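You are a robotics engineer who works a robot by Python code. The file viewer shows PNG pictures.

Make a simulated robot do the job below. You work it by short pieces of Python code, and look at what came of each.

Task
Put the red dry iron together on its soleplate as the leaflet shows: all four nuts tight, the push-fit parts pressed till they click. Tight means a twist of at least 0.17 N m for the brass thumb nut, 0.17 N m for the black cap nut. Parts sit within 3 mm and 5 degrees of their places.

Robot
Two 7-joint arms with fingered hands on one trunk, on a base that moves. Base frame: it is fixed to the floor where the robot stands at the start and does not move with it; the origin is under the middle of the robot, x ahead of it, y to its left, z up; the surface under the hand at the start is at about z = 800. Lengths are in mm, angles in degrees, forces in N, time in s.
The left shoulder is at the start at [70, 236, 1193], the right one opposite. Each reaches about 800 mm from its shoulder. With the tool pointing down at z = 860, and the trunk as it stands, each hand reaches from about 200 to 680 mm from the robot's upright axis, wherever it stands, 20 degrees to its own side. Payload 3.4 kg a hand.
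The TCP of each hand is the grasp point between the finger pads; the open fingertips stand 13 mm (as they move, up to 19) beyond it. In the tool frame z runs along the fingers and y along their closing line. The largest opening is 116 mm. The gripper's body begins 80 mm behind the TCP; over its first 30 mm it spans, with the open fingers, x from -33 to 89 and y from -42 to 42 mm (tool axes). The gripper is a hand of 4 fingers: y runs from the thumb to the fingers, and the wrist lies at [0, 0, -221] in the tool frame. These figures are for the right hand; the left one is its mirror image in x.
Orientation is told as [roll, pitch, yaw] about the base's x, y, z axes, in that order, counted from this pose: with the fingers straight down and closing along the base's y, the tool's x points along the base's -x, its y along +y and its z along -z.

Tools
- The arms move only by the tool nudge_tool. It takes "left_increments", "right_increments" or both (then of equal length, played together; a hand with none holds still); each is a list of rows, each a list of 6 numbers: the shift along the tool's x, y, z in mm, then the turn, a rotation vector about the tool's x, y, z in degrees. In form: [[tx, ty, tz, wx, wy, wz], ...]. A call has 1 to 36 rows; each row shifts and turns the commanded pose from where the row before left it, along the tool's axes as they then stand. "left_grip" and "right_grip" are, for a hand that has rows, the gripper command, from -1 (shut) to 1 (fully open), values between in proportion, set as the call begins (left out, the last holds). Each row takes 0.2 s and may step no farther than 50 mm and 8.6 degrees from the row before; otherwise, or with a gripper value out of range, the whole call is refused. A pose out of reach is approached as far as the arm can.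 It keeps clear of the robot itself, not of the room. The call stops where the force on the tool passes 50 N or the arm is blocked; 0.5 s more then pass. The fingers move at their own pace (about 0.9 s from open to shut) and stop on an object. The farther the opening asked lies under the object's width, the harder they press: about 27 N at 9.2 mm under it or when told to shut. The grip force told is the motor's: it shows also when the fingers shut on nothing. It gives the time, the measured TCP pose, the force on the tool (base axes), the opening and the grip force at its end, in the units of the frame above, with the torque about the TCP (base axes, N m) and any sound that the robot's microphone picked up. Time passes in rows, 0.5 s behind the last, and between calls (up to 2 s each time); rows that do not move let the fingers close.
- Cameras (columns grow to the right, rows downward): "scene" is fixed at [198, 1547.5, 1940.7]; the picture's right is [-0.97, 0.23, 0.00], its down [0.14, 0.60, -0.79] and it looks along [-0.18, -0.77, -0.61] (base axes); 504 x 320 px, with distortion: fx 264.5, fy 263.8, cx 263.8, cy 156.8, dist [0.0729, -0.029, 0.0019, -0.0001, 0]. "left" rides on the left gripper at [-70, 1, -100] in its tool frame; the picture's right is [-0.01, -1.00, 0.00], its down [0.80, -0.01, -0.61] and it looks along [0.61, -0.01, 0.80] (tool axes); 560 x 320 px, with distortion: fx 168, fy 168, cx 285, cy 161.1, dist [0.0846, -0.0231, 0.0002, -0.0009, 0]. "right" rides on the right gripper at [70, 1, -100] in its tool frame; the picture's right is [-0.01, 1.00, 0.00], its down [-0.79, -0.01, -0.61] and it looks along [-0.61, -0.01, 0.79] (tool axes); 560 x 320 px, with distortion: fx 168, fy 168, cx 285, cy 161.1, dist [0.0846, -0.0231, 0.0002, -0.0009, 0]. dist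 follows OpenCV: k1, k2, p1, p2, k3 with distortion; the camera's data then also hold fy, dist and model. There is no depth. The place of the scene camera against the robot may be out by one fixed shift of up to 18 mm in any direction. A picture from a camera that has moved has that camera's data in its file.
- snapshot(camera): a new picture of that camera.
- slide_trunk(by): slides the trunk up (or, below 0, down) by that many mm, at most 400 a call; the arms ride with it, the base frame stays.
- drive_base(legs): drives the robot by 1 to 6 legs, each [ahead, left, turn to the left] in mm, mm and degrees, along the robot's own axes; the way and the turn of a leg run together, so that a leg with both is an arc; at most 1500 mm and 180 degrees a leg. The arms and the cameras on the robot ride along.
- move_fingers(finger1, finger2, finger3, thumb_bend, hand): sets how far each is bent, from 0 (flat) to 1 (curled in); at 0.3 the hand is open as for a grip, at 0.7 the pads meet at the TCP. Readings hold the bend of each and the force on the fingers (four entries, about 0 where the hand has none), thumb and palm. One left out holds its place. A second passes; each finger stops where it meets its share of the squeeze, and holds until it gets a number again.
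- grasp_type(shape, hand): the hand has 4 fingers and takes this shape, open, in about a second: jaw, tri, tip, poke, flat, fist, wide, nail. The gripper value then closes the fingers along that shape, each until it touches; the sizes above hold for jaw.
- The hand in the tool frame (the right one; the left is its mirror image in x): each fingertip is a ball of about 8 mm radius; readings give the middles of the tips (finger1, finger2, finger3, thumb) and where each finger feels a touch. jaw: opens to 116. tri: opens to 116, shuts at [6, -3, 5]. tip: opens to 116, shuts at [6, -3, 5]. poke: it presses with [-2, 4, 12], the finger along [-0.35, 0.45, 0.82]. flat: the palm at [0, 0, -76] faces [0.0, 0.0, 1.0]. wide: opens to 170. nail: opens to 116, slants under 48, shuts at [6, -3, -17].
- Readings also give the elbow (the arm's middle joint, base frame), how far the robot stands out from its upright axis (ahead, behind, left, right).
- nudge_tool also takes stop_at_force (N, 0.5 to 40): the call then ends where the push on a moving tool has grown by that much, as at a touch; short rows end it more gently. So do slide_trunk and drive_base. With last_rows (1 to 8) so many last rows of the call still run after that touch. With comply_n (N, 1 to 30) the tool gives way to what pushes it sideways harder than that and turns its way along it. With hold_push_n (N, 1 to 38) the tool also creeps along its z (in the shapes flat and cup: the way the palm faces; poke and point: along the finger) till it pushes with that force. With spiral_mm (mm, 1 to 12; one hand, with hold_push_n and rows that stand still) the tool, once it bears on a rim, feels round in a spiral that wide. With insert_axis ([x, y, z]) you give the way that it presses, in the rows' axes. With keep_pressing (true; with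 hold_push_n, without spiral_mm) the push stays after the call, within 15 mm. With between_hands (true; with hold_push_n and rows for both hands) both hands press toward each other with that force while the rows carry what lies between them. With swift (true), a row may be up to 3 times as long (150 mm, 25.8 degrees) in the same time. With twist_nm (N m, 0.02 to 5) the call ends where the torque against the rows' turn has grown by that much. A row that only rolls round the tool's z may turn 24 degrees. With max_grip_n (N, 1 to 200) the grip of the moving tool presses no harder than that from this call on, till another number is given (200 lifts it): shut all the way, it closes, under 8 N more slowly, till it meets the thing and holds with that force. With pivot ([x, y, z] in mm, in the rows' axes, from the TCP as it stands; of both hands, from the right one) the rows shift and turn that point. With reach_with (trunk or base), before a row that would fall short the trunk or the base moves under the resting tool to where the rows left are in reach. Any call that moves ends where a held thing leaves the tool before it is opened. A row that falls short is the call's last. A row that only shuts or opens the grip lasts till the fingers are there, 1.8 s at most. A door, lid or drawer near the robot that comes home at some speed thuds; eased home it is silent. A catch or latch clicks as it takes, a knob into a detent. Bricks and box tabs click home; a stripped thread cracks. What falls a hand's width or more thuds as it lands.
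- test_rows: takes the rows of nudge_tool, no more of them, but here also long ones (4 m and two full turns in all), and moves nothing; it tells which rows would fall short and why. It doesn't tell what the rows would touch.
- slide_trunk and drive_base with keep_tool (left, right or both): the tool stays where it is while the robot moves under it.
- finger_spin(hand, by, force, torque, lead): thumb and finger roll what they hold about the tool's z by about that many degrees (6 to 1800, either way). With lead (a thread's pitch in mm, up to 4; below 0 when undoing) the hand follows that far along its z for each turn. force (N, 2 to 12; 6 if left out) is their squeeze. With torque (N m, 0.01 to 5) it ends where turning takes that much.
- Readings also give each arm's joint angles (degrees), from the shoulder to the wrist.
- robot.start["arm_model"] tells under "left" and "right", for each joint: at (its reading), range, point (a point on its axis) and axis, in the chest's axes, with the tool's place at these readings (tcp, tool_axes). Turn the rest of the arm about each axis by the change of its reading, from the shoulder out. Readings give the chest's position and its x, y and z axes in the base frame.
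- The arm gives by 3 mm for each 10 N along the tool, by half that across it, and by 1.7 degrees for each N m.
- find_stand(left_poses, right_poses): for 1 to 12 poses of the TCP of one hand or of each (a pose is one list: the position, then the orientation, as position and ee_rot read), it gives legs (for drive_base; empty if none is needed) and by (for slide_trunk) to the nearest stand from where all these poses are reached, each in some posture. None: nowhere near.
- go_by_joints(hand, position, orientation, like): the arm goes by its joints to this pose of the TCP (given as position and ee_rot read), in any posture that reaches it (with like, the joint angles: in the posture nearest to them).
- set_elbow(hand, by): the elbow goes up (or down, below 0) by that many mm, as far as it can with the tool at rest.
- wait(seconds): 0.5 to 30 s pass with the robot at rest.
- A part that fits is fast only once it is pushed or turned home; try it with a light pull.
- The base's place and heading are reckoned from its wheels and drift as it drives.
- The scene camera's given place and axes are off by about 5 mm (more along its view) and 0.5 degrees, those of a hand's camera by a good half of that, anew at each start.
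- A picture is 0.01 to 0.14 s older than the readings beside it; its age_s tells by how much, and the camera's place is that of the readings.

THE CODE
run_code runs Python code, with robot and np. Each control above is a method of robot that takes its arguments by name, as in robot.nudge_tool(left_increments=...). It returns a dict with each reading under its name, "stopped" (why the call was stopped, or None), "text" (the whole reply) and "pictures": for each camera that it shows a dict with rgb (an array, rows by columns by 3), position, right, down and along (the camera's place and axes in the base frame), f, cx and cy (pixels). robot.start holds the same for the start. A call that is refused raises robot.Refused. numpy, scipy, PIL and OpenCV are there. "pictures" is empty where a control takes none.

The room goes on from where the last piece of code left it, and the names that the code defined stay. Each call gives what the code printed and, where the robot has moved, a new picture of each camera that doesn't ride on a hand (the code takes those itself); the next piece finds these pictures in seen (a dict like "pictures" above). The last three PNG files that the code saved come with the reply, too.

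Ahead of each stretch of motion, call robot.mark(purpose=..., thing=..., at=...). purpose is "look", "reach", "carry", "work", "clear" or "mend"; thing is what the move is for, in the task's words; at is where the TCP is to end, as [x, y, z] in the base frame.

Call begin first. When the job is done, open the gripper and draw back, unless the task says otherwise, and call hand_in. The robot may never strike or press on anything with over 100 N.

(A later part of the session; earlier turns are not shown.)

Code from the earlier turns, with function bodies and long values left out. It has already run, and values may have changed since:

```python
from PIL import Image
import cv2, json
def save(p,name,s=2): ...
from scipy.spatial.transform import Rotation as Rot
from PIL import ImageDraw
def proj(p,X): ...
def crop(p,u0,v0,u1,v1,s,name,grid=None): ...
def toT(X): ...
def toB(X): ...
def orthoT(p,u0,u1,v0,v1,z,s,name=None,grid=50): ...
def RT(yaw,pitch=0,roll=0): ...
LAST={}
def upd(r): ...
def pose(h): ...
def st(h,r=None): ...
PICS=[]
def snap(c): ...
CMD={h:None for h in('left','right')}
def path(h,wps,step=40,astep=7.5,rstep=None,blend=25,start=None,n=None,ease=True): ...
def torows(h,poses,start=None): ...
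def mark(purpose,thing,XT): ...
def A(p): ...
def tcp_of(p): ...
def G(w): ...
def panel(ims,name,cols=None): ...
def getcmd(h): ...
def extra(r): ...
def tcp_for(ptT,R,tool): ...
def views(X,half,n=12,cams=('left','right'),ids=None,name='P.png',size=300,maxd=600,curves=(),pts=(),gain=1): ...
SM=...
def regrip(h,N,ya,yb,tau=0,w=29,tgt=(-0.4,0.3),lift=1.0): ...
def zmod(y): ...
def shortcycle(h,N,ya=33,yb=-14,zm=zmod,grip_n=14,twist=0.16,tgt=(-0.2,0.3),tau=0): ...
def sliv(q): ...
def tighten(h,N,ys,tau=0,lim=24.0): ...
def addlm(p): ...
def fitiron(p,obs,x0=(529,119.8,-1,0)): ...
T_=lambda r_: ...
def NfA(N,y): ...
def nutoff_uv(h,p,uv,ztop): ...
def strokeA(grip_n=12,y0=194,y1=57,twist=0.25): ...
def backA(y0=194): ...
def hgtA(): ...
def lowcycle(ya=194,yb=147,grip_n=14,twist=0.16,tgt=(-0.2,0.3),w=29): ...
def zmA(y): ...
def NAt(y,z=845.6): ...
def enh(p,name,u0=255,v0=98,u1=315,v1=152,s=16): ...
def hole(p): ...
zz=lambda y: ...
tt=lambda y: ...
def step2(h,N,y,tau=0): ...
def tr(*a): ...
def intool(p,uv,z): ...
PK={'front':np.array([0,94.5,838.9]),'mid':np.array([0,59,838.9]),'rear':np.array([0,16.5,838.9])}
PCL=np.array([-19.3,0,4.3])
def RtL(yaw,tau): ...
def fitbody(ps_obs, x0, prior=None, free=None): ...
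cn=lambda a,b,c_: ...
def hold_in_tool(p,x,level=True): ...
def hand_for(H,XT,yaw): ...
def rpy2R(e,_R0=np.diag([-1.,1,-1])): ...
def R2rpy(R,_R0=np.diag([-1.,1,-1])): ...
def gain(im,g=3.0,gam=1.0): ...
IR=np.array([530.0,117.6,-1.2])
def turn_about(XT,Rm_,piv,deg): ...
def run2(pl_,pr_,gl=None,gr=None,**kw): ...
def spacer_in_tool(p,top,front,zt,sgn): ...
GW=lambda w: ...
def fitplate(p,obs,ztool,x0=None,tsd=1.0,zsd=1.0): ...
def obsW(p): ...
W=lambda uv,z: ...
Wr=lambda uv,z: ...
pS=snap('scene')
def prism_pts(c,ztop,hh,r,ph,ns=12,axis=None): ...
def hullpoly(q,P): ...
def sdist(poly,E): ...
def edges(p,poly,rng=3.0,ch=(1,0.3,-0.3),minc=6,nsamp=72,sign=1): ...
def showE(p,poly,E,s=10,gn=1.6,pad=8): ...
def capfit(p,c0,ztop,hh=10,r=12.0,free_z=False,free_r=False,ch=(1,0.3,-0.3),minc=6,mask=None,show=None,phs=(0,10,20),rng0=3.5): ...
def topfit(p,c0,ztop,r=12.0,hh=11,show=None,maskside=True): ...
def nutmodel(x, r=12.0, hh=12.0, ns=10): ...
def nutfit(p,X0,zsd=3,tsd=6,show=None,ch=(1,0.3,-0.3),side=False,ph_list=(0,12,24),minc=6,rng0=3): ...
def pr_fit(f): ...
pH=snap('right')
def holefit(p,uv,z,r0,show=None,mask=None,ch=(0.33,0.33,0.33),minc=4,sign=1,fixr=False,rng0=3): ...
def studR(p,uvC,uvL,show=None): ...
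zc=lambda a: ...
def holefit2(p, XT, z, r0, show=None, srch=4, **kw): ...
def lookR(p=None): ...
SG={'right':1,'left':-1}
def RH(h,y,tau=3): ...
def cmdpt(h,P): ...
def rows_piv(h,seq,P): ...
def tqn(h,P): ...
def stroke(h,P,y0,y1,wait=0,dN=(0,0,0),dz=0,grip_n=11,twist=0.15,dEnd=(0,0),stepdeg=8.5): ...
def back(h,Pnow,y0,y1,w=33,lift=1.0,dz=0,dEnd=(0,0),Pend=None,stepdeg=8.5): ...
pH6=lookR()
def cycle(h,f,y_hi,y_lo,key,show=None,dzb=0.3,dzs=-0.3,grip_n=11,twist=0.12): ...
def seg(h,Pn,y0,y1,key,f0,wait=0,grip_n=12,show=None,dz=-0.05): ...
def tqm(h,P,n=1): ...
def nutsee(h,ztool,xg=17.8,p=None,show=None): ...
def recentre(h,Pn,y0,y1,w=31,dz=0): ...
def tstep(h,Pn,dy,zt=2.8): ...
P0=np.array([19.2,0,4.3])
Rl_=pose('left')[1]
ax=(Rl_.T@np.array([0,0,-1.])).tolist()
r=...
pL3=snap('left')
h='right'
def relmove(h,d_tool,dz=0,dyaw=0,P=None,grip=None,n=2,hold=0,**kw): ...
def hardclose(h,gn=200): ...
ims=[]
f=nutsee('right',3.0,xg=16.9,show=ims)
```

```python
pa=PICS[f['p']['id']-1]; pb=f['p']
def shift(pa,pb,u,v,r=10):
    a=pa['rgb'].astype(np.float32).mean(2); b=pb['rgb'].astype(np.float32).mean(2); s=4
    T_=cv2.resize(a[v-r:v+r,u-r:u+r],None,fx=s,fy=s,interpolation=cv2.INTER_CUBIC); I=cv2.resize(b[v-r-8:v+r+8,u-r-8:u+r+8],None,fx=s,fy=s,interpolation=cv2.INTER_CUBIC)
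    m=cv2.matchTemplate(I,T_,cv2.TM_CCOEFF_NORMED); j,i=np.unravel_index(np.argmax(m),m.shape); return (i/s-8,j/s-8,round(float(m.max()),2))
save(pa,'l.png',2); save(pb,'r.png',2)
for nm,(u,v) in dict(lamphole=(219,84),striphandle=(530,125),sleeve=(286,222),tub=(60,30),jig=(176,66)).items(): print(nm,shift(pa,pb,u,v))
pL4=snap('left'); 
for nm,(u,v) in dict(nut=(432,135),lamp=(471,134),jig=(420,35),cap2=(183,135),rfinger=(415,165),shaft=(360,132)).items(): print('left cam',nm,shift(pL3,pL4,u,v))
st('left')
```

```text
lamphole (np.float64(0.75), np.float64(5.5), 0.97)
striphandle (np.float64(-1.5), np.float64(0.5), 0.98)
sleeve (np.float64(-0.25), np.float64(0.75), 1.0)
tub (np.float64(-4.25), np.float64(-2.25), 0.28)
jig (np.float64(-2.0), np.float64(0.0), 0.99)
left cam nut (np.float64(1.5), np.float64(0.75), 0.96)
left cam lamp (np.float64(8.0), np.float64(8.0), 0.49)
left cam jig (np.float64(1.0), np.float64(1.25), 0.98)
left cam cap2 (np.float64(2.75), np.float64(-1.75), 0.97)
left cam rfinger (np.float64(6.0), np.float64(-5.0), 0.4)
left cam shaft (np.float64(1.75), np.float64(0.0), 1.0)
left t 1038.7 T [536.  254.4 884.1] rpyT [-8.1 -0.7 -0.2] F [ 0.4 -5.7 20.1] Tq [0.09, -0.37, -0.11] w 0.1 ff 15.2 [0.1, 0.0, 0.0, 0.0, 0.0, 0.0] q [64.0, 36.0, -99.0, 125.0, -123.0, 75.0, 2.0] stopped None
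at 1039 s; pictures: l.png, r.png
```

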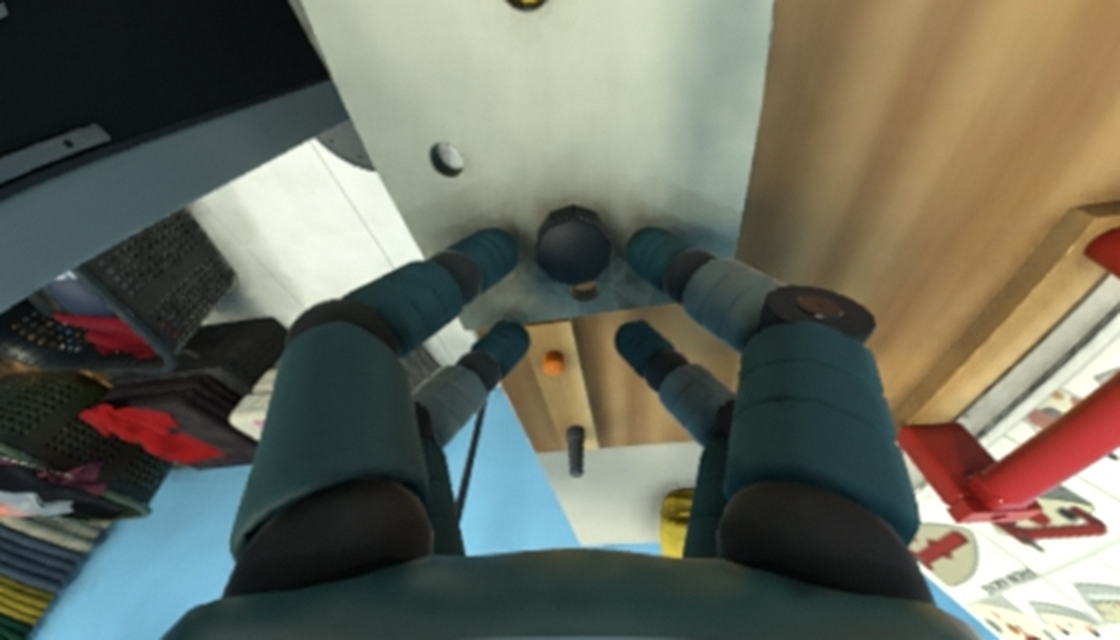

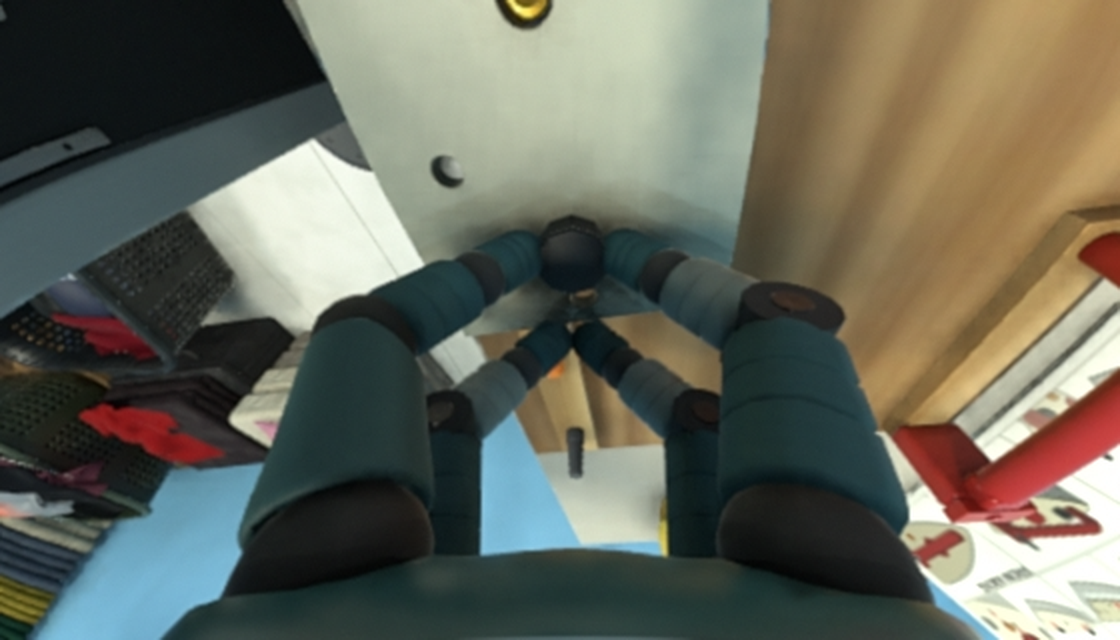

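```python
relmove(h,[0,0],n=1,grip=G(28))
f=nutsee('right',3.4,xg=14.2); e=f['top_tool'][:2]-[16.9,0.9]
relmove(h,e*0.9,dz=-0.3,n=1); st('left')
ims=[]; f=nutsee('right',3.2,xg=16.9,show=ims); print(proj(A(f['p']),toB(f['x'][:3])))
panel(ims+[gain(crop(f['p'],236,80,336,180,4.5,None,10),1.5)],'P1.png',2)
```

```text
right t 1040.2 T [528.6 115.  884. ] rpyT [   0.    -6.1 -100. ] F [-0.2 -0.7 -0.9] Tq [0.01, 0.01, 0.03] w 29.0 ff 0.0 [0.1, 0.0, 0.1, 0.0, 0.0, 0.1] q [67.0, 35.0, -102.0, 124.0, -119.0, 87.0, -76.0] stopped None
  | heard: pop
   nut tool [15.0, 0.7, 3.8] tilt [-1.7, 0.1] phase 8.1 rel 0.0 0.011 76
right t 1041.7 T [528.4 112.6 883.7] rpyT [   0.1   -5.9 -100. ] F [ 0.8 -0.   1.1] Tq [0.03, 0.02, 0.0] w 29.0 ff 0.2 [0.0, 0.0, 0.1, 0.0, 0.0, 0.0] q [67.0, 35.0, -102.0, 125.0, -119.0, 87.0, -76.0] stopped None
left t 1041.7 T [535.  253.1 882. ] rpyT [-8.4 -0.9 -0.4] F [ 0.  -9.6 26. ] Tq [-0.33, -0.45, -0.21] w 0.1 ff 15.1 [0.0, 0.1, 0.1, 0.0, 0.0, 0.1] q [64.0, 36.0, -99.0, 125.0, -123.0, 74.0, 2.0] stopped None
   nut tool [16.6, 1.7, 3.3] tilt [-1.0, -0.6] phase 8.4 rel 0.4 0.009 77
[287.1 128.9]
at 1042 s; pictures: scene, P1.png
```

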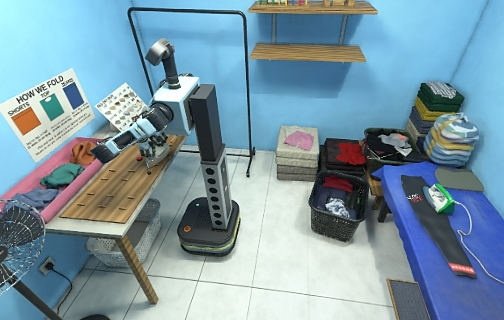

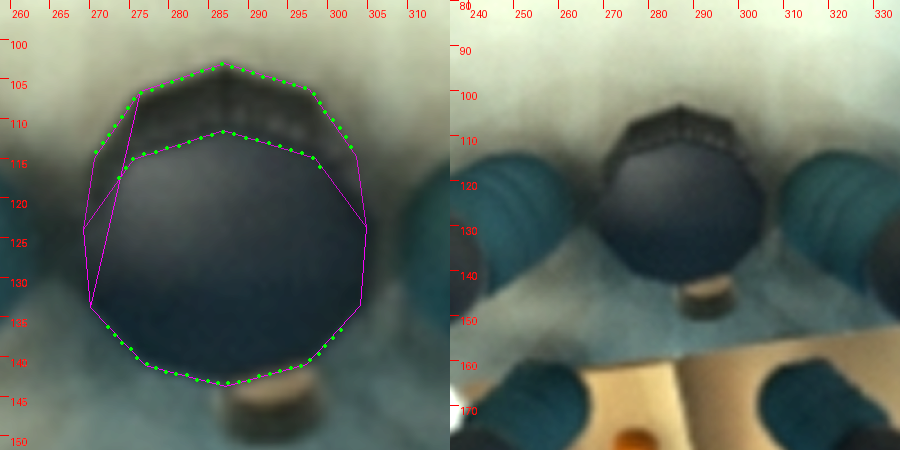

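```python
pL5=snap('left'); pS2=snap('scene'); save(pL5,'l.png',3)
d=np.abs(pS2['rgb'].astype(float)-pS['rgb'].astype(float)).mean(2)
panel([Image.fromarray(pS2['rgb']).resize((1008,640)),Image.fromarray(np.clip(d*4,0,255).astype(np.uint8)).convert('RGB').resize((1008,640))],'P1.png',2)
print(r['text'][:1500])
```

```text
clock: 1031.2
left_position: [588.5, 50.1, 882.5]
left_ee_rot: [-8.5, -0.9, -20.9]
left_force: [-5.4, -9.2, 29.3]
left_mean force: [-3.49, -7.22, 15.86]
left_still pressing with: 22
left_torque: [-0.84, -0.37, -0.27]
left_grip_width: 0.1
left_finger_force: 15.1
left_shape: tip
left_bend: [0.71, 0.76, 0.68, 0.79]
left_finger forces: [0.0, 0.0, 0.1, 0.0, 0.0, 0.0]
left_fingertips: [[-18.5, 5.5, 5.3], [18.3, -2.9, 0.9], [19.4, -10.0, 6.2], [-17.5, -1.2, -0.6]]
left_joint angles: [63.6, 36.3, -99.4, 124.7, -123.2, 74.0, 2.2]
left_elbow: [693.7, 368.0, 1156.4]
right_position: [538.5, -75.7, 884.0]
right_ee_rot: [-0.1, -5.8, -118.8]
right_force: [0.9, 0.2, 1.1]
right_mean force: [0.27, -0.1, 1.39]
right_torque: [0.08, 0.02, 0.01]
right_grip_width: 32.4
right_finger_force: 0.1
right_shape: tip
right_bend: [0.58, 0.59, 0.59, 0.59]
right_finger forces: [0.0, 0.1, 0.1, 0.0, 0.0, 0.0]
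right_fingertips: [[19.5, 25.3, 5.1], [-19.1, 24.5, 5.1], [-18.8, -23.4, 5.2], [18.2, -24.6, 5.1]]
right_joint angles: [67.6, 34.9, -102.4, 124.2, -118.5, 86.4, -78.0]
right_elbow: [437.9, -332.3, 1168.3]
left joints allow a turn about the tool's z of: [200.0, -210.0]
trunk travel left (down, up): [-773.0, 167.0]
robot x, y, heading: [295.3, 114.3, -20.4]
stands out: [390.0, 263.0, 436.0, 436.0]
chest position: [298.9, 112.6, 1266.2]
chest axes: [[0.9366, -0.3504, -0.0005], [0.3504, 0.9366, 0.0023], [-0.0003, -0.0023, 1.0]]
at 1044 s; pictures: l.png
```

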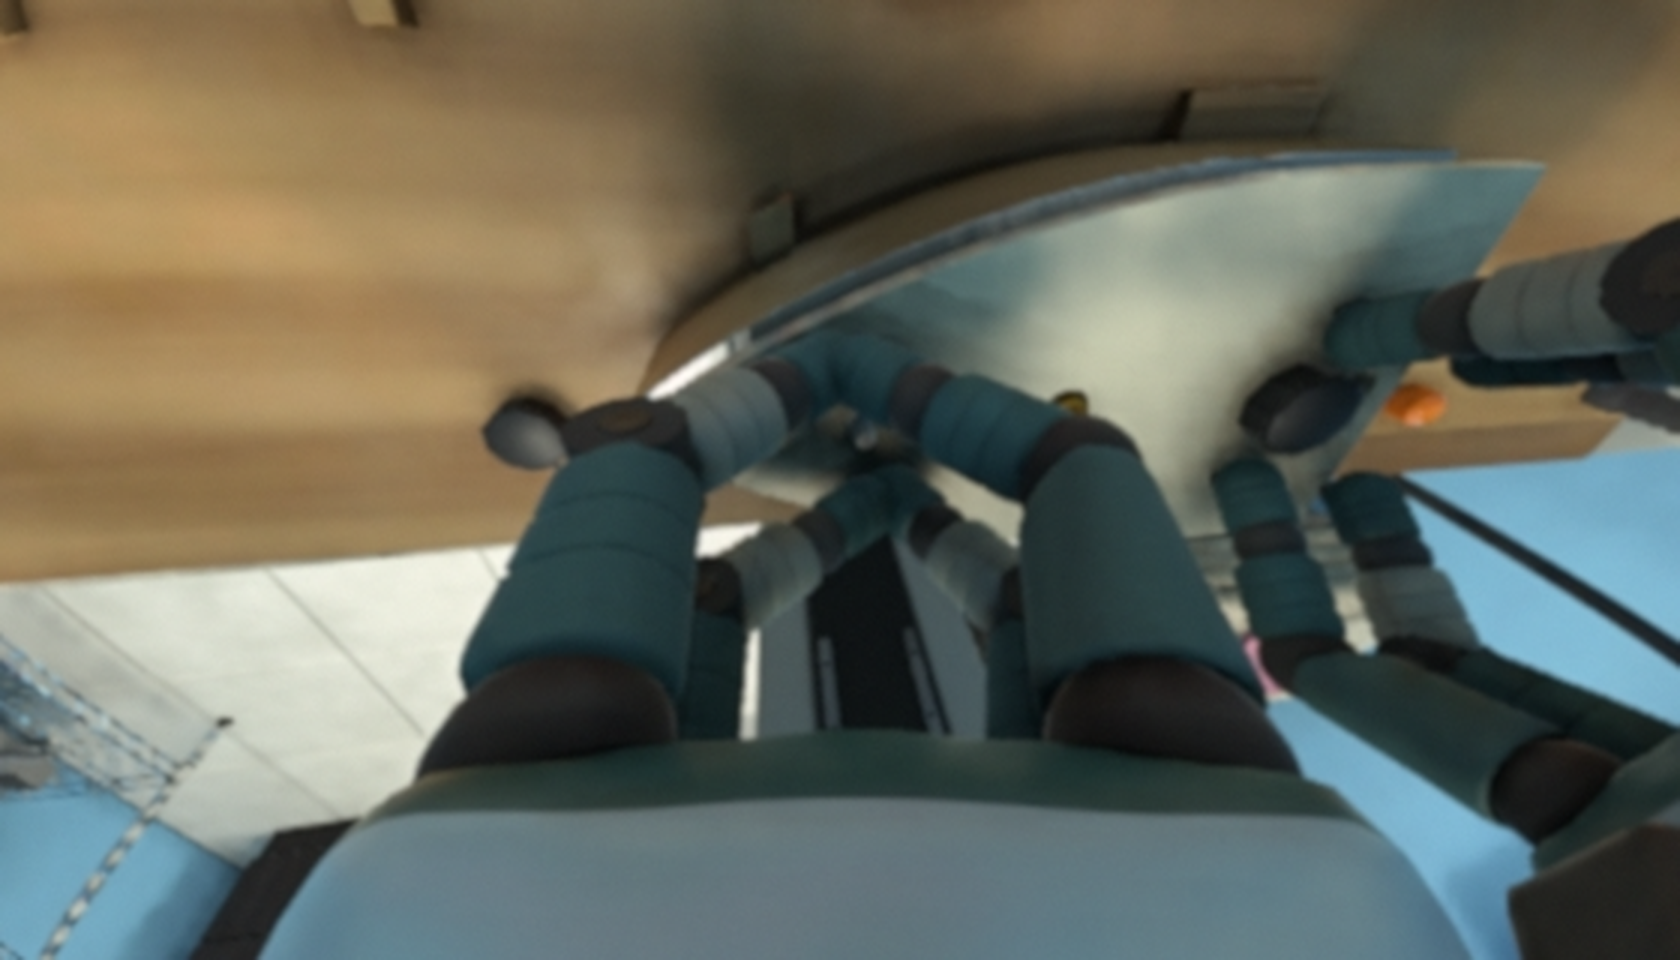

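```python
views([530,180,835],110,ids=list(range(395,445)),n=12,name='P1.png',size=450,maxd=400)
print(SM); print(IR); print(PK)
```

```text
{'R': array([  0. ,   0. , 878.8]), 'A': array([-28.9,  37.9, 845.3]), 'B': array([ 28.9,  37.9, 845.3]), 'F': array([  0. , 117.8, 878.8]), 'Bn': array([ 28.9,  37.9, 849. ]), 'C': array([  0. ,  59.1, 876.5]), 'An': array([-28.9,  37.9, 849. ])}
[530.  117.6  -1.2]
{'front': array([  0. ,  94.5, 838.9]), 'mid': array([  0. ,  59. , 838.9]), 'rear': array([  0. ,  16.5, 838.9])}
at 1044 s; pictures: P1.png
```

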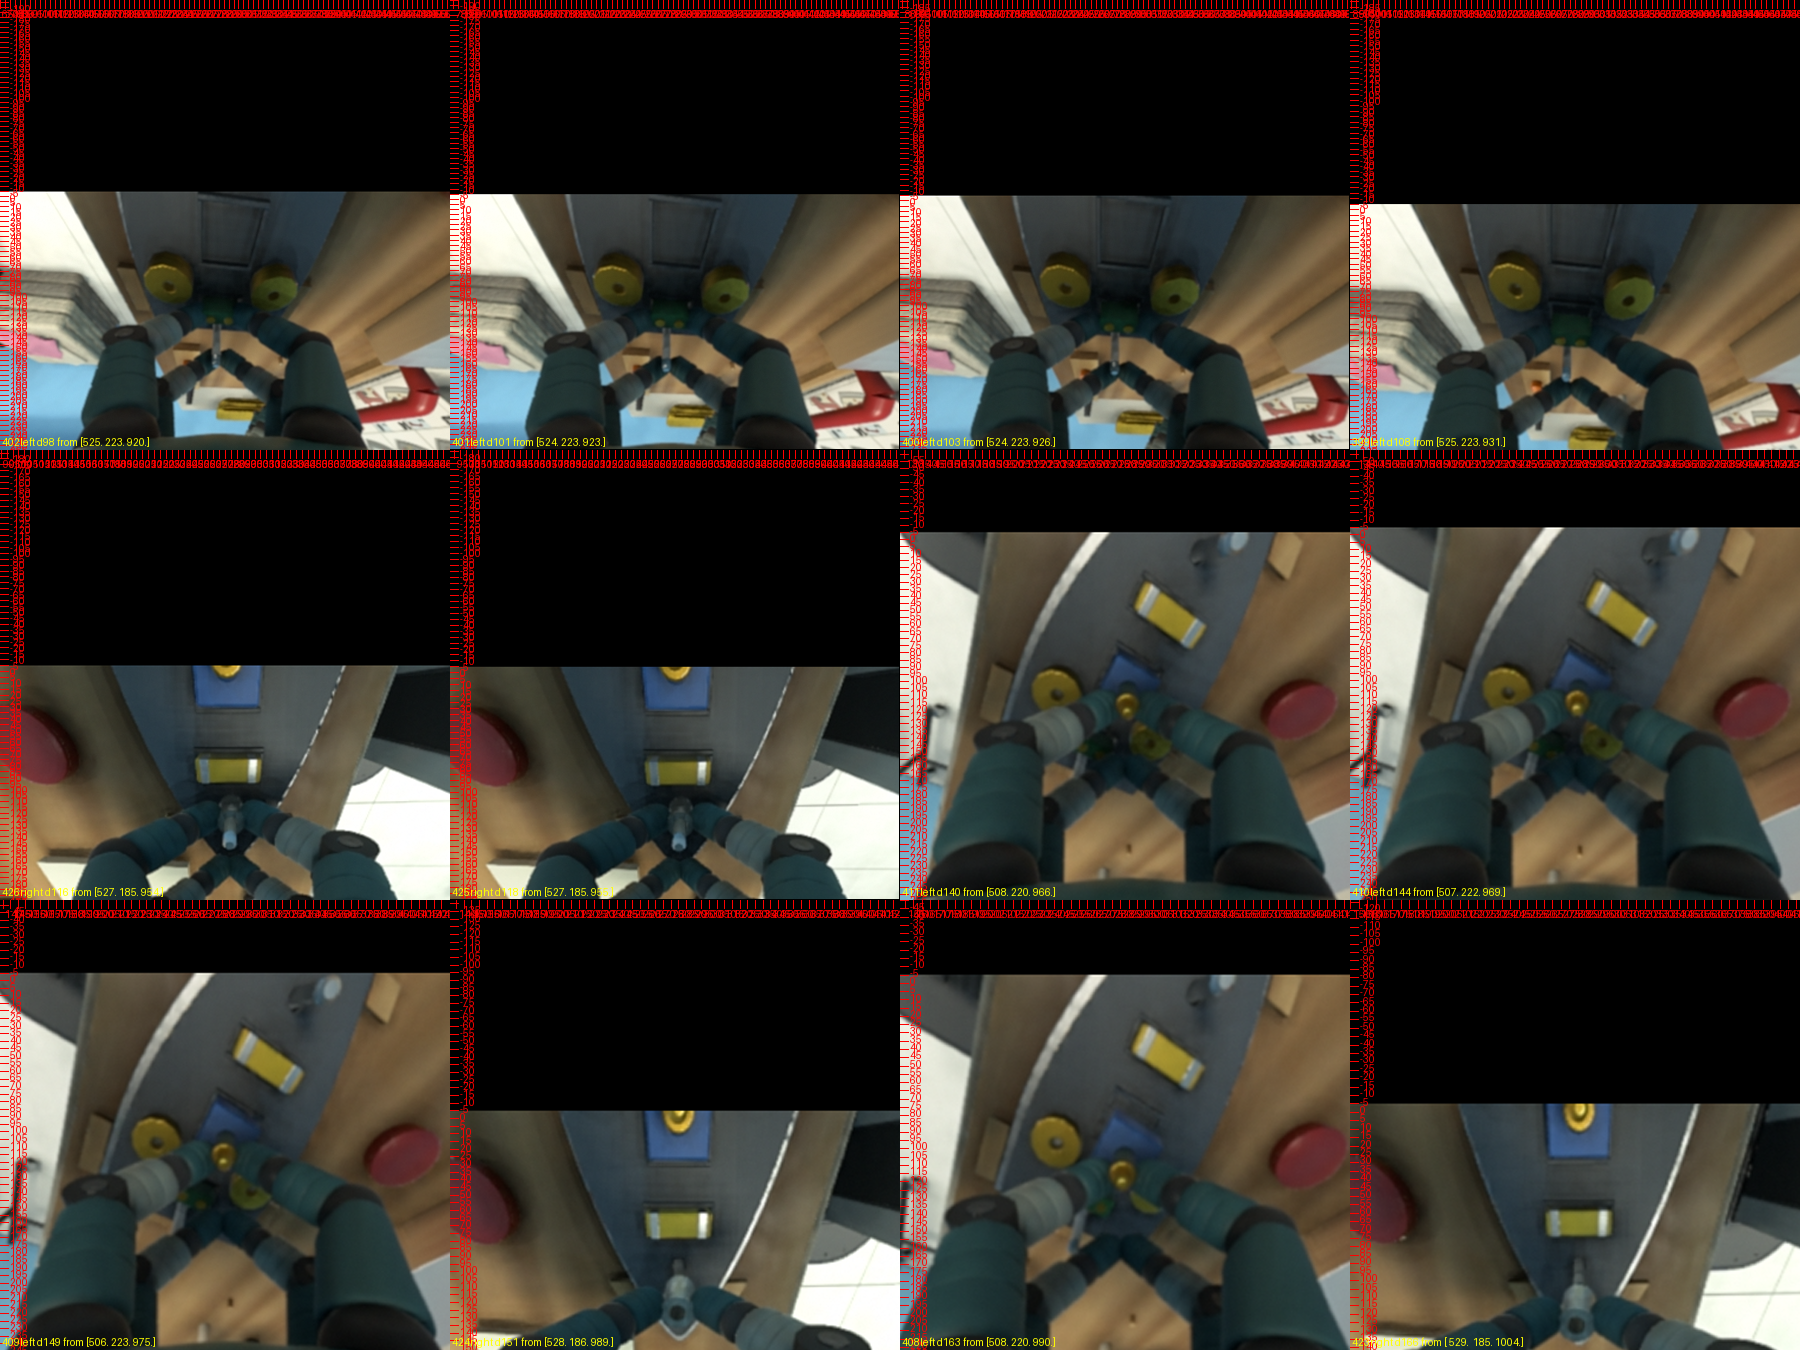

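```python
L_=[p for p in PICS[504:] if p['cam']=='left']; R_=[p for p in PICS[504:] if p['cam']=='right']
print([p['id'] for p in L_],[p['id'] for p in R_])
panel([crop(p,343,118,373,148,12,None,5) for p in L_[1:]],'P1.png',5)
panel([gain(crop(p,240,0,285,30,8,None,5),1.2) for p in R_],'P2.png',5)
```

```text
[504, 506, 508, 512, 515] [505, 507, 509, 510, 511, 513, 514]
at 1044 s; pictures: P1.png, P2.png
```

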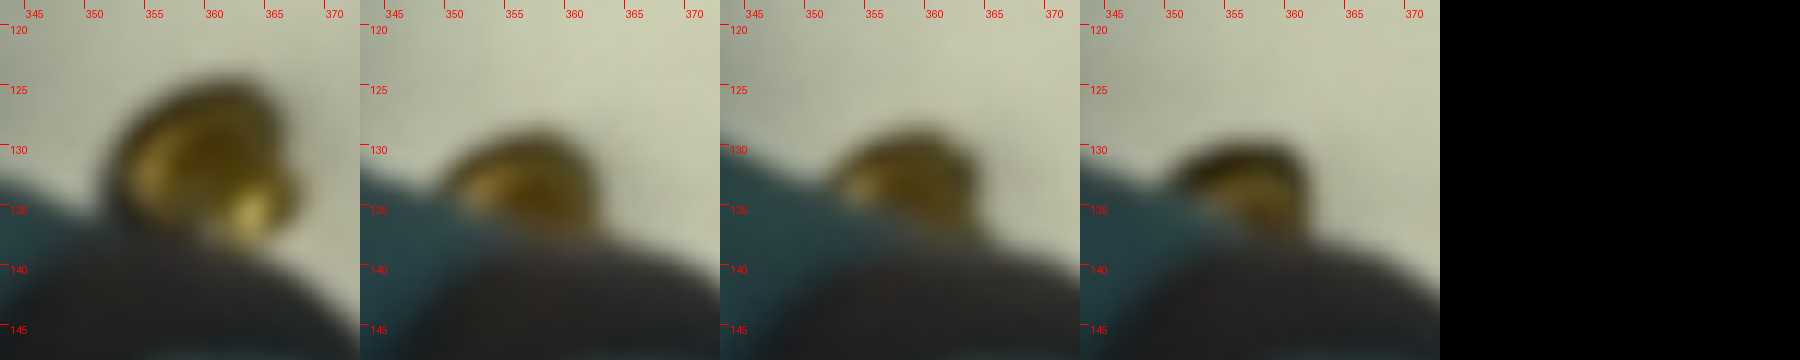

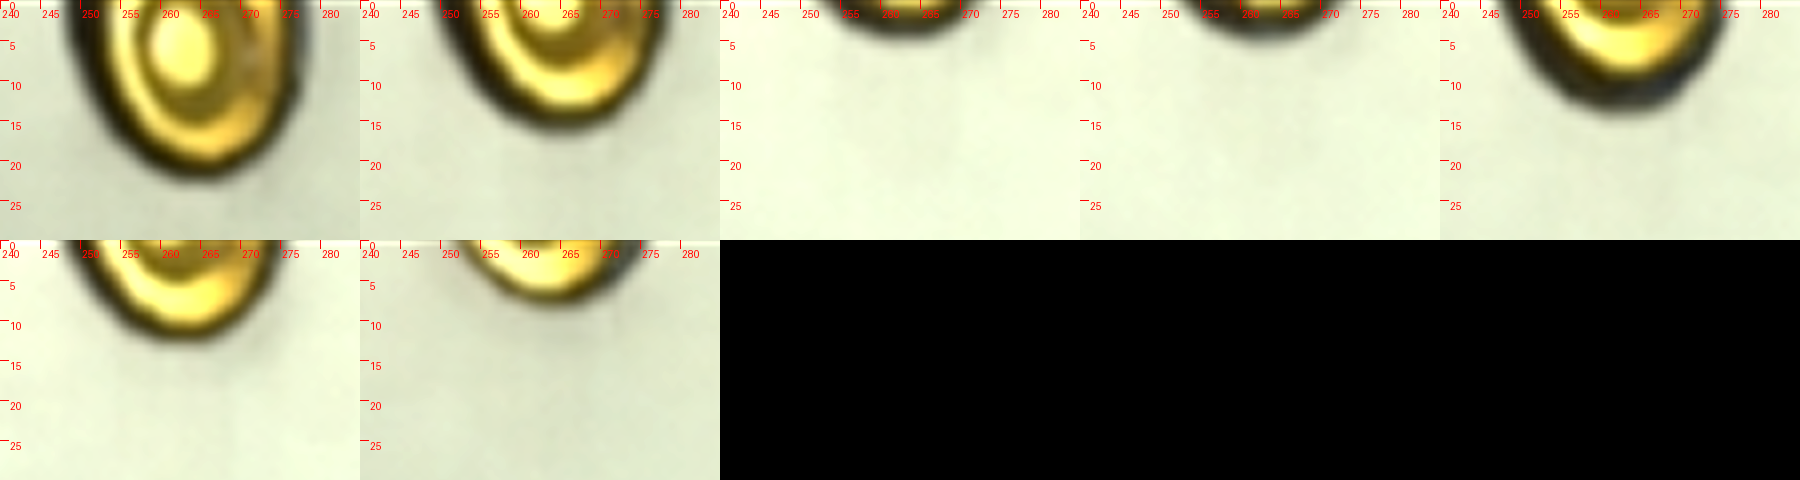

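```python
mark('mend','blue thermostat',[532,150,905])
pcl,Rcl=getcmd('left'); print(toT(pcl),toT(pose('left')[0]))
RLn=RtL(-45,3); XLn=tcp_for([511.5,352.5,850],RLn,PCL)
p1=pcl+[0,0,16]
pl_=[(pcl+[0,0,4],Rcl),(pcl+[0,0,9],Rcl),(p1,Rcl)]+path('left',[([533,268,910],RT(-5,0,-6)),([512,345,905],RtL(-35,2)),(XLn,RLn)],start=(p1,Rcl),step=35)
pc,Rc=getcmd('right'); n=len(pl_)
pr_=[(pc+[0,0,2],Rc),(pc+[0,0,6],Rc),(pc+[0,0,14],Rc),(pc+[0,0,21],Rc)]+[(pc+[0,0,24]+toB([2,48,0])*k/(n-4),Rc) for k in range(1,n-3)]
a=dict(left_increments=torows('left',pl_,start=(pcl,Rcl)),right_increments=torows('right',pr_,start=(pc,Rc)))
tx=robot.test_rows(**a)['text']; print(n,tx[:200]); assert tx.startswith('every row')
r=upd(robot.nudge_tool(**a)); CMD['left']=None; CMD['right']=None; st('left'); st('right'); extra(r)
p=snap('right'); save(p,'r.png',3); pT1=p
```

```text
[534.  258.  873.4] [535.  253.1 882. ]
11 every row is in reach
left fingertips at the last pose, as now bent (base frame): [[608.0, 155.0, 849.0], [584.0, 185.0, 855.0], [577.0, 182.0, 850.0], [603.0, 151.0, 854.0]]
right fingertips at the l
left t 1047.7 T [498.3 367.9 855.7] rpyT [ -0.1   3.  -45. ] F [-0.7 -0.2  0.3] Tq [-0.0, 0.03, 0.0] w 0.1 ff 15.2 [0.0, 0.0, 0.0, 0.0, 0.0, 0.0] q [68.0, 51.0, -112.0, 133.0, -126.0, 75.0, -45.0] stopped None
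right t 1047.7 T [531.  161.6 908.1] rpyT [   0.    -6.2 -100.1] F [ 0.  -0.9  0.5] Tq [-0.01, 0.02, -0.02] w 29.0 ff 0.1 [0.0, 0.0, 0.0, 0.0, 0.1, 0.0] q [69.0, 26.0, -99.0, 121.0, -114.0, 91.0, -72.0] stopped None
at 1048 s; pictures: scene, r.png
```

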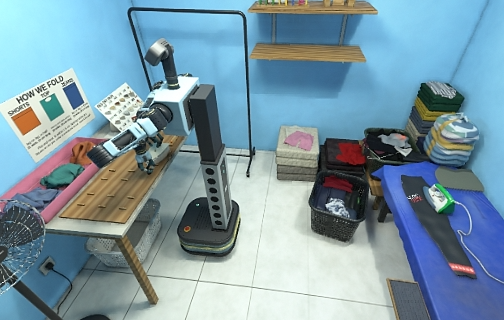

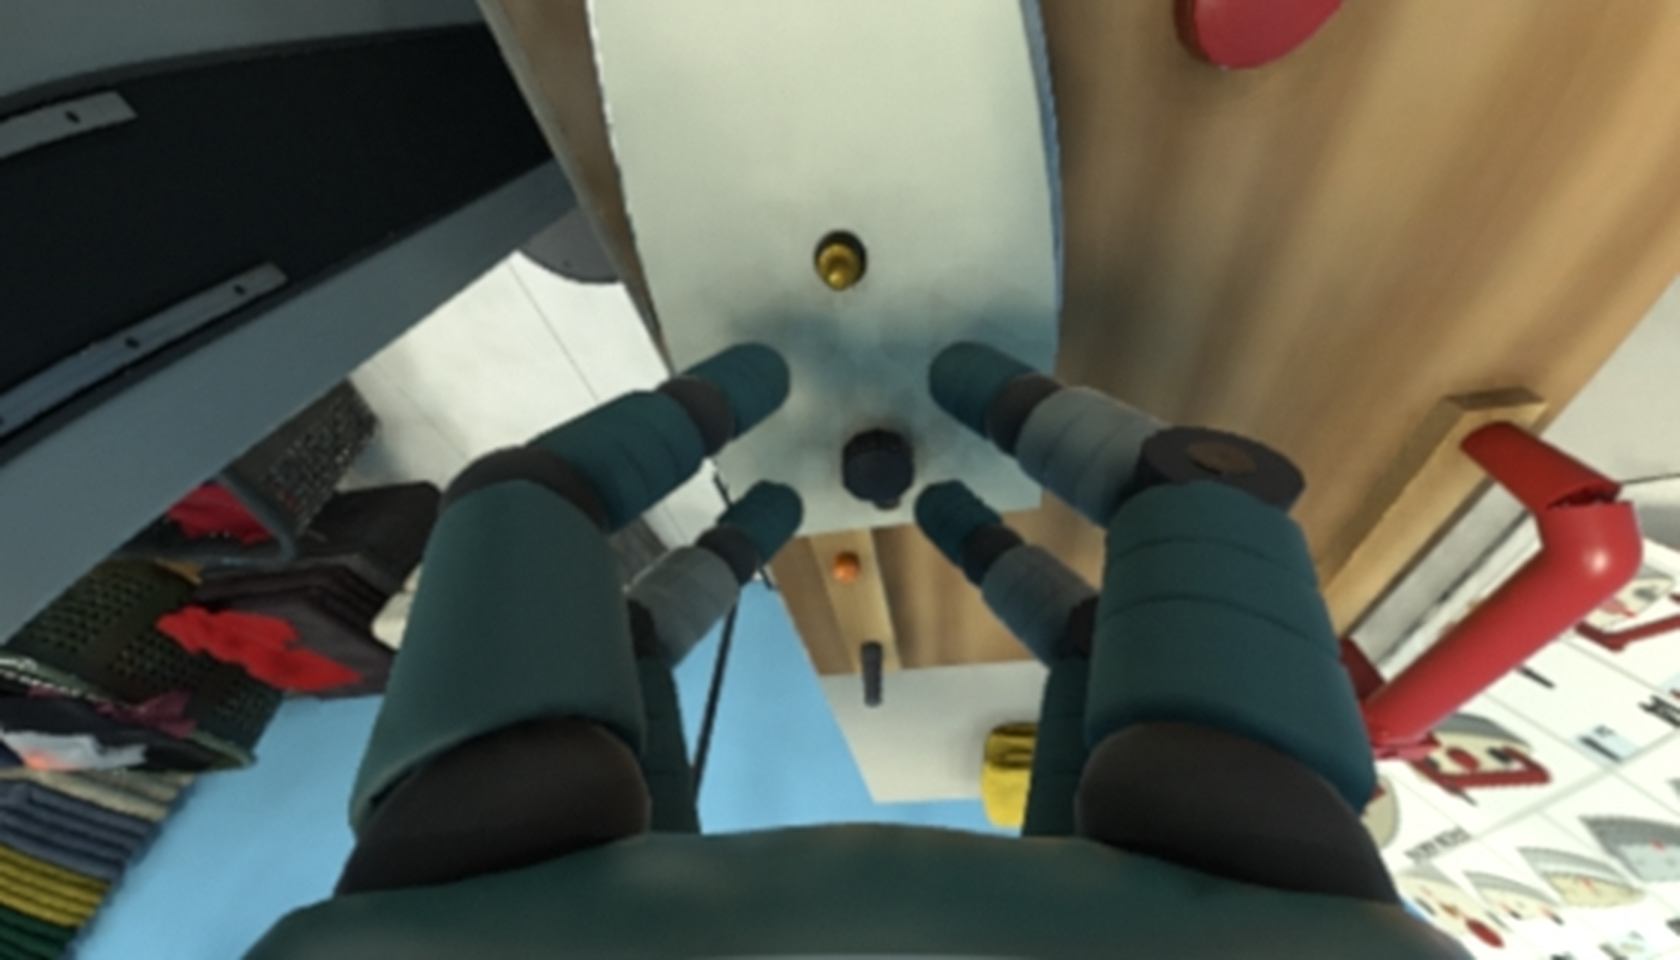

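```python
ims=[]
def shaftview(p,c,z=867):
    return orthoT(A(p),c[0]-14,c[0]+14,c[1]-14,c[1]+14,z,15,None,grid=0)
for p,uv in ((pT1,(280,86)),(PICS[467],(285,92)),(pH,(353.5,45.5)),(pH6,(370,48))):
    q=A(p); c=holefit(p,uv,867,6.7); im=shaftview(p,c); d=ImageDraw.Draw(im); cam=toT(q['position'])
    # where a centred, upright shaft would show at several heights
    for z,r_ in ((864,5),(872.5,1.5)):
        s=(cam[2]-867)/(cam[2]-z); X=cam[:2]+(c[:2]-cam[:2])*s; x,y=(14-(X[1]-c[1]))*15,(14-(X[0]-c[0]))*15; rr=r_*s*15; d.ellipse([x-rr,y-rr,x+rr,y+rr],outline=(255,0,255))
    print(p['id'],p['cam'],c,'cam',cam); ims.append(im)
panel(ims,'P1.png',4)
```

```text
517 right [530.5 190.3   6.8] cam [543.1 236.2 998.6]
467 left [530.1 177.9   6.6] cam [ 531.8  218.5 1010.9]
476 right [531.  178.2   6.7] cam [ 486.3  153.7 1013.7]
481 right [529.7 179.2   6.8] cam [488.  153.7 981.3]
at 1048 s; pictures: P1.png
```

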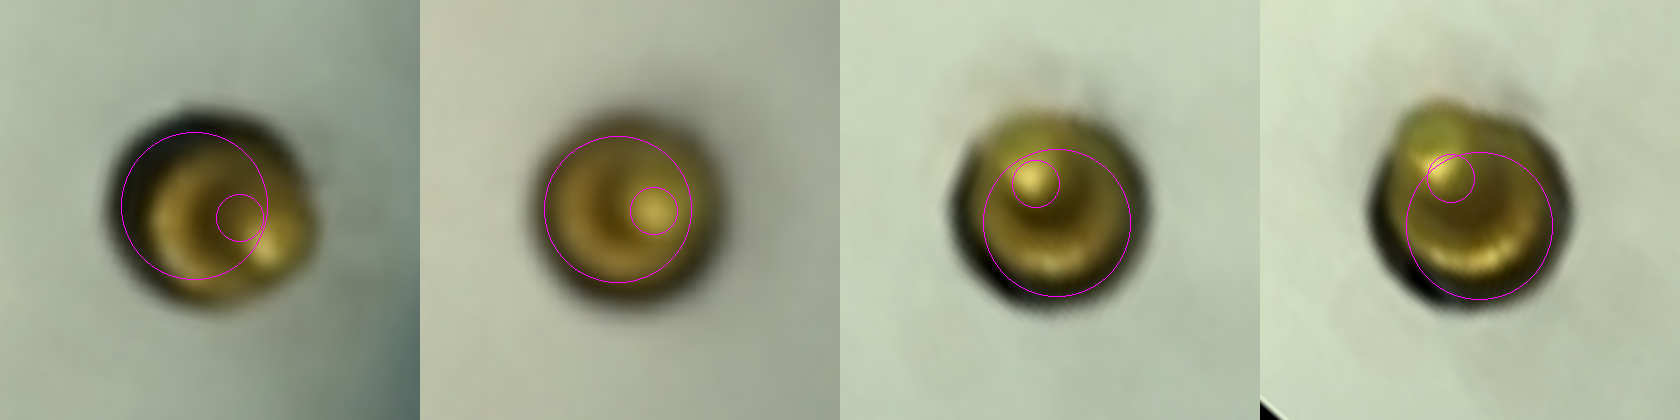

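```python
h='right'; t,R=tcp_of(pT1); tipT=np.array([529.3,188.7,873.0])
PVr=np.array([18.1,1.0,4.4]); d=tipT+[0,0,9.3+7]-toT(t+R@PVr); print(d)
mark('mend','blue thermostat',toT(t)+d)
pc,Rc=getcmd(h); poses=[(pc+toB(d*[min(1,1.5*f_),min(1,1.5*f_),f_]),Rc) for f_ in (0.2,0.5,0.8,1,1)]
r=upd(robot.nudge_tool(right_increments=torows(h,poses,start=(pc,Rc)),right_grip=-1,max_grip_n=12)); CMD[h]=None; st(h); extra(r); print(LAST['right_fingertips'])
p=snap(h); pT2=p; gain(crop(p,246,70,326,150,9,None,5),1.3).save('P1.png')
```

```text
[ -3.7  10.9 -13.4]
right t 1049.4 T [528.5 171.6 896. ] rpyT [   0.    -6.2 -100.1] F [-0.5  0.5  0.3] Tq [-0.03, 0.02, 0.01] w 0.1 ff 10.7 [0.0, 0.0, 0.1, 0.1, 0.0, 0.0] q [67.0, 23.0, -100.0, 118.0, -116.0, 90.0, -72.0] stopped None
[[19.2, 8.4, 4.8], [-18.4, 6.2, 5.3], [-19.6, -5.9, 5.3], [18.8, -6.6, 4.2]]
at 1049 s; pictures: scene, P1.png
```

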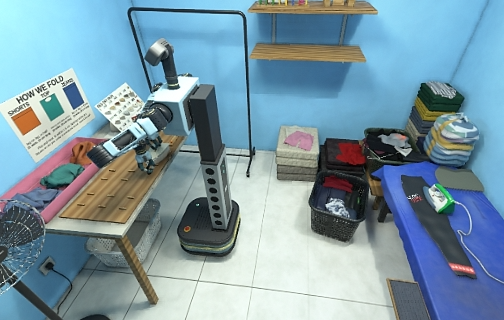

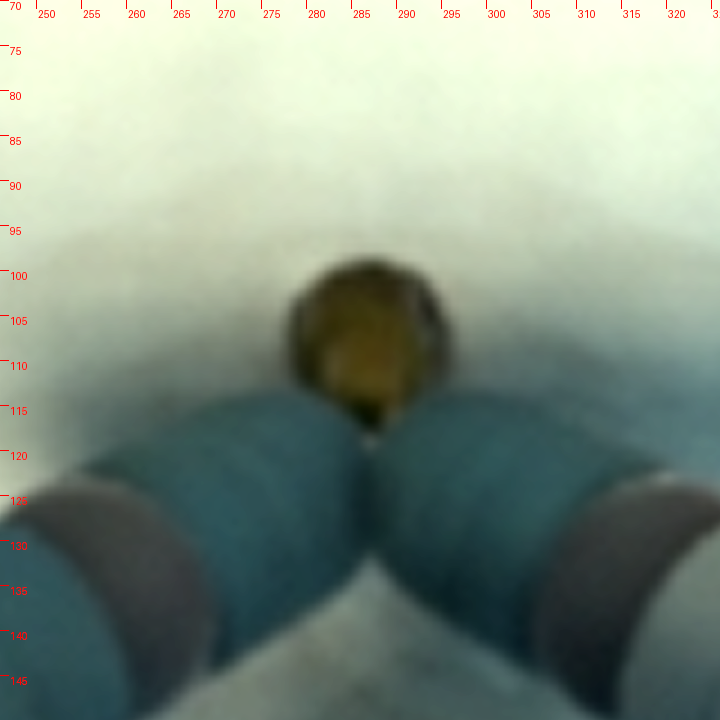

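```python
c=holefit(pT2,(287,108),867,6.7,mask=lambda E:E[:,1]<111); t,R=tcp_of(pT2); pv=toT(t+R@PVr); d=np.r_[c[:2]+[-0.8,-1.2]-pv[:2],0]; print(c,pv,d)
assert np.linalg.norm(d)<3
pc,Rc=getcmd(h); poses=[(pc+toB(d+[0,0,-k]),Rc) for k in (2,4,6,7,8,9,10,11,12,13,14,15,16,17)]
r=upd(robot.nudge_tool(right_increments=torows(h,poses,start=(pc,Rc)),right_grip=-1,max_grip_n=200,stop_at_force=15)); CMD[h]=None; st(h); extra(r); print(LAST['right_fingertips'],cmdpt(h,P0))
p=snap(h); pT3=p; gain(crop(p,246,70,326,150,9,None,5),1.3).save('P1.png')
```

```text
[531.7 189.5   6.8] [530.6 188.  889. ] [0.3 0.3 0. ]
right t 1052.3 T [527.7 173.8 889.2] rpyT [  0.1  -5.5 -99.9] F [ 0.3 -0.1  4.5] Tq [0.06, 0.0, -0.02] w 0.1 ff 4.5 [0.0, 0.0, 0.1, 0.0, 0.1, 0.0] q [67.0, 23.0, -101.0, 118.0, -117.0, 89.0, -72.0] stopped stopped in row 12 (right hand): the force on the tool changed by as much as was asked; the commanded pose now lies on the row's line, as far along as the tool got
  | heard: snap
[[19.5, 5.9, 3.7], [-19.2, 5.5, 6.0], [-18.2, -6.1, 5.8], [17.4, -3.4, 4.1]] [530.7 190.4 880.1]
at 1052 s; pictures: scene, P1.png
```

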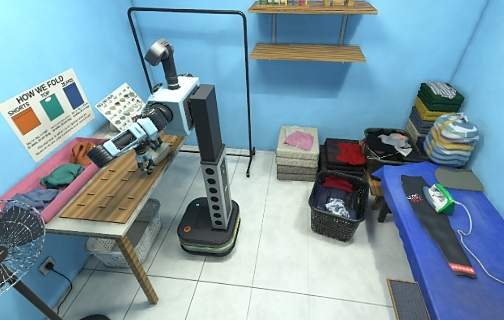

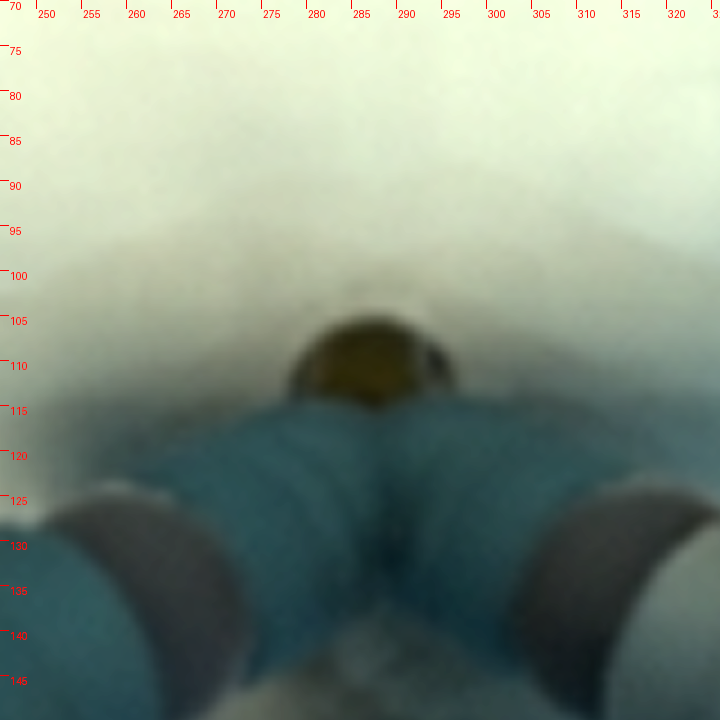

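```python
mark('reach','black cap nut',[528.5,140,900])
pc,Rc=getcmd(h); poses=[(pc+toB(d_),Rc) for d_ in ([0,0,3],[0,0,8],[0,-4,14],[0,-14,18],[0,-24,18])]
r=upd(robot.nudge_tool(right_increments=torows(h,poses[:2],start=(pc,Rc))+torows(h,poses[2:],start=poses[1]))); CMD[h]=None; st(h); extra(r)
p=snap(h); pT4=p; q=A(p); c=holefit2(p,[531.5,189.5],867,6.7); im=shaftview(p,c); d=ImageDraw.Draw(im); cam=toT(q['position'])
for z,r_ in ((864,5),(872.5,1.5)):
    s=(cam[2]-867)/(cam[2]-z); X=cam[:2]+(c[:2]-cam[:2])*s; x,y=(14-(X[1]-c[1]))*15,(14-(X[0]-c[0]))*15; rr=r_*s*15; d.ellipse([x-rr,y-rr,x+rr,y+rr],outline=(255,0,255))
print(c,cam); im.save('P1.png'); save(p,'r.png',2)
```

```text
right t 1054.8 T [527.  146.9 903. ] rpyT [ -0.1  -6.1 -99.9] F [-0.2  0.5 -0.9] Tq [-0.02, -0.04, -0.01] w 0.1 ff 23.5 [0.0, 0.0, 0.0, 0.1, 0.0, 0.1] q [69.0, 29.0, -100.0, 123.0, -115.0, 90.0, -73.0] stopped None
[531.6 191.2   6.8] [540.1 223.2 993. ]
at 1055 s; pictures: scene, P1.png, r.png
```

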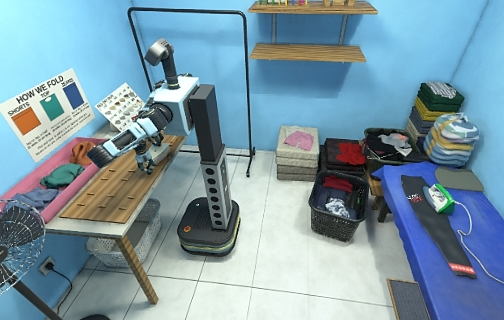

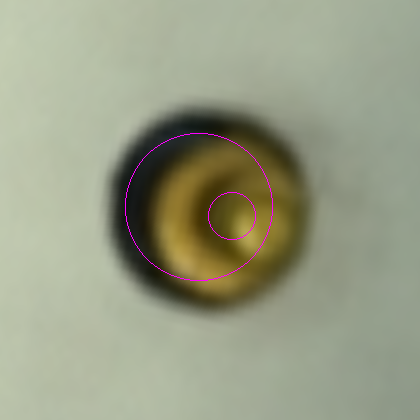

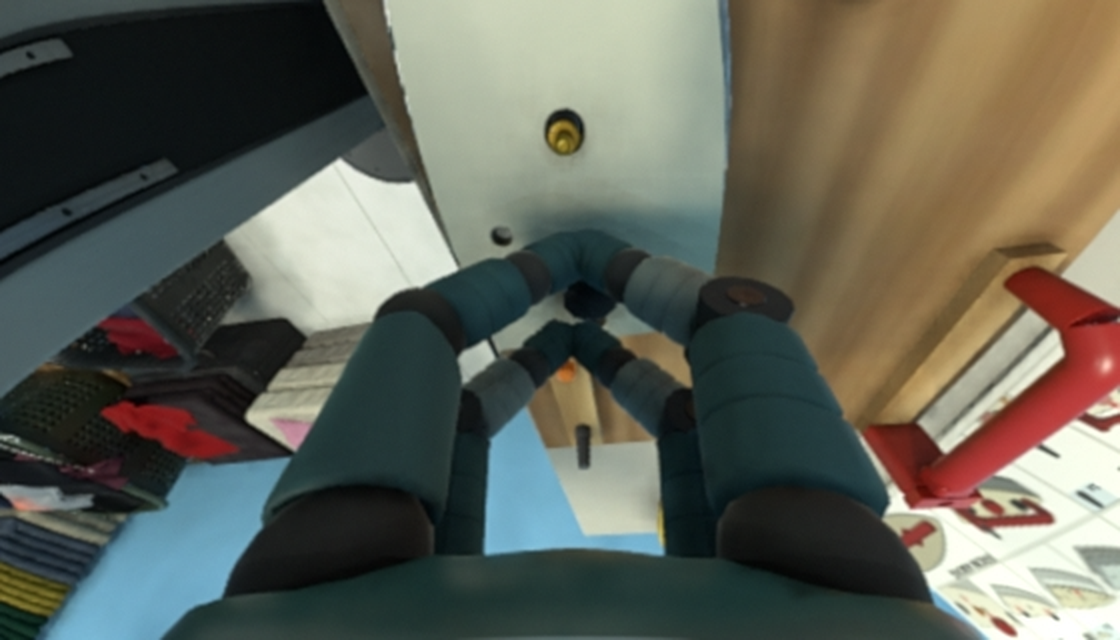

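```python
mark('mend','white top plate',[527,147,883])
pc,Rc=getcmd(h); z0=cmdpt(h,P0)[2]; print(z0)
ks=[0,0,4,9,14,17]+list(np.arange(18.5,26,1.0))
poses=[(pc+toB([0,0,-k]),Rc) for k in ks]
r=upd(robot.nudge_tool(right_increments=torows(h,poses,start=(pc,Rc)),right_grip=G(34),max_grip_n=12,stop_at_force=4)); CMD[h]=None; st(h); extra(r); print(cmdpt(h,P0))
def shaftoff(p,guess,show=None,z=867):
    q=A(p); c=holefit2(p,guess,z,6.7); cam=toT(q['position'])
    im=shaftview(p,c); d=ImageDraw.Draw(im)
    for zz,r_ in ((864,5),(872.5,1.5)):
        s=(cam[2]-z)/(cam[2]-zz); X=cam[:2]+(c[:2]-cam[:2])*s; x,y=(14-(X[1]-c[1]))*15,(14-(X[0]-c[0]))*15; rr=r_*s*15; d.ellipse([x-rr,y-rr,x+rr,y+rr],outline=(255,0,255))
    if show is not None: show.append(im)
    return c
ims=[]; p=snap(h); pT5=p; print(shaftoff(p,[531.6,191],ims)); ims.append(crop(p,220,40,360,180,3,None,10)); panel(ims,'P1.png',2)
```

```text
897.9959985237612
right t 1058.5 T [528.5 148.1 883.9] rpyT [ -0.2  -6.1 -99.9] F [-0.1 -1.2  4.5] Tq [0.03, -0.09, -0.03] w 35.0 ff 0.0 [0.1, 0.4, 0.0, 0.0, 0.1, 0.1] q [67.0, 28.0, -102.0, 121.0, -118.0, 88.0, -74.0] stopped stopped in row 13 (right hand): the force on the tool changed by as much as was asked; the commanded pose now lies on the row's line, as far along as the tool got
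[530.5 166.6 877. ]
[530.1 190.1   6.8]
at 1059 s; pictures: scene, P1.png
```

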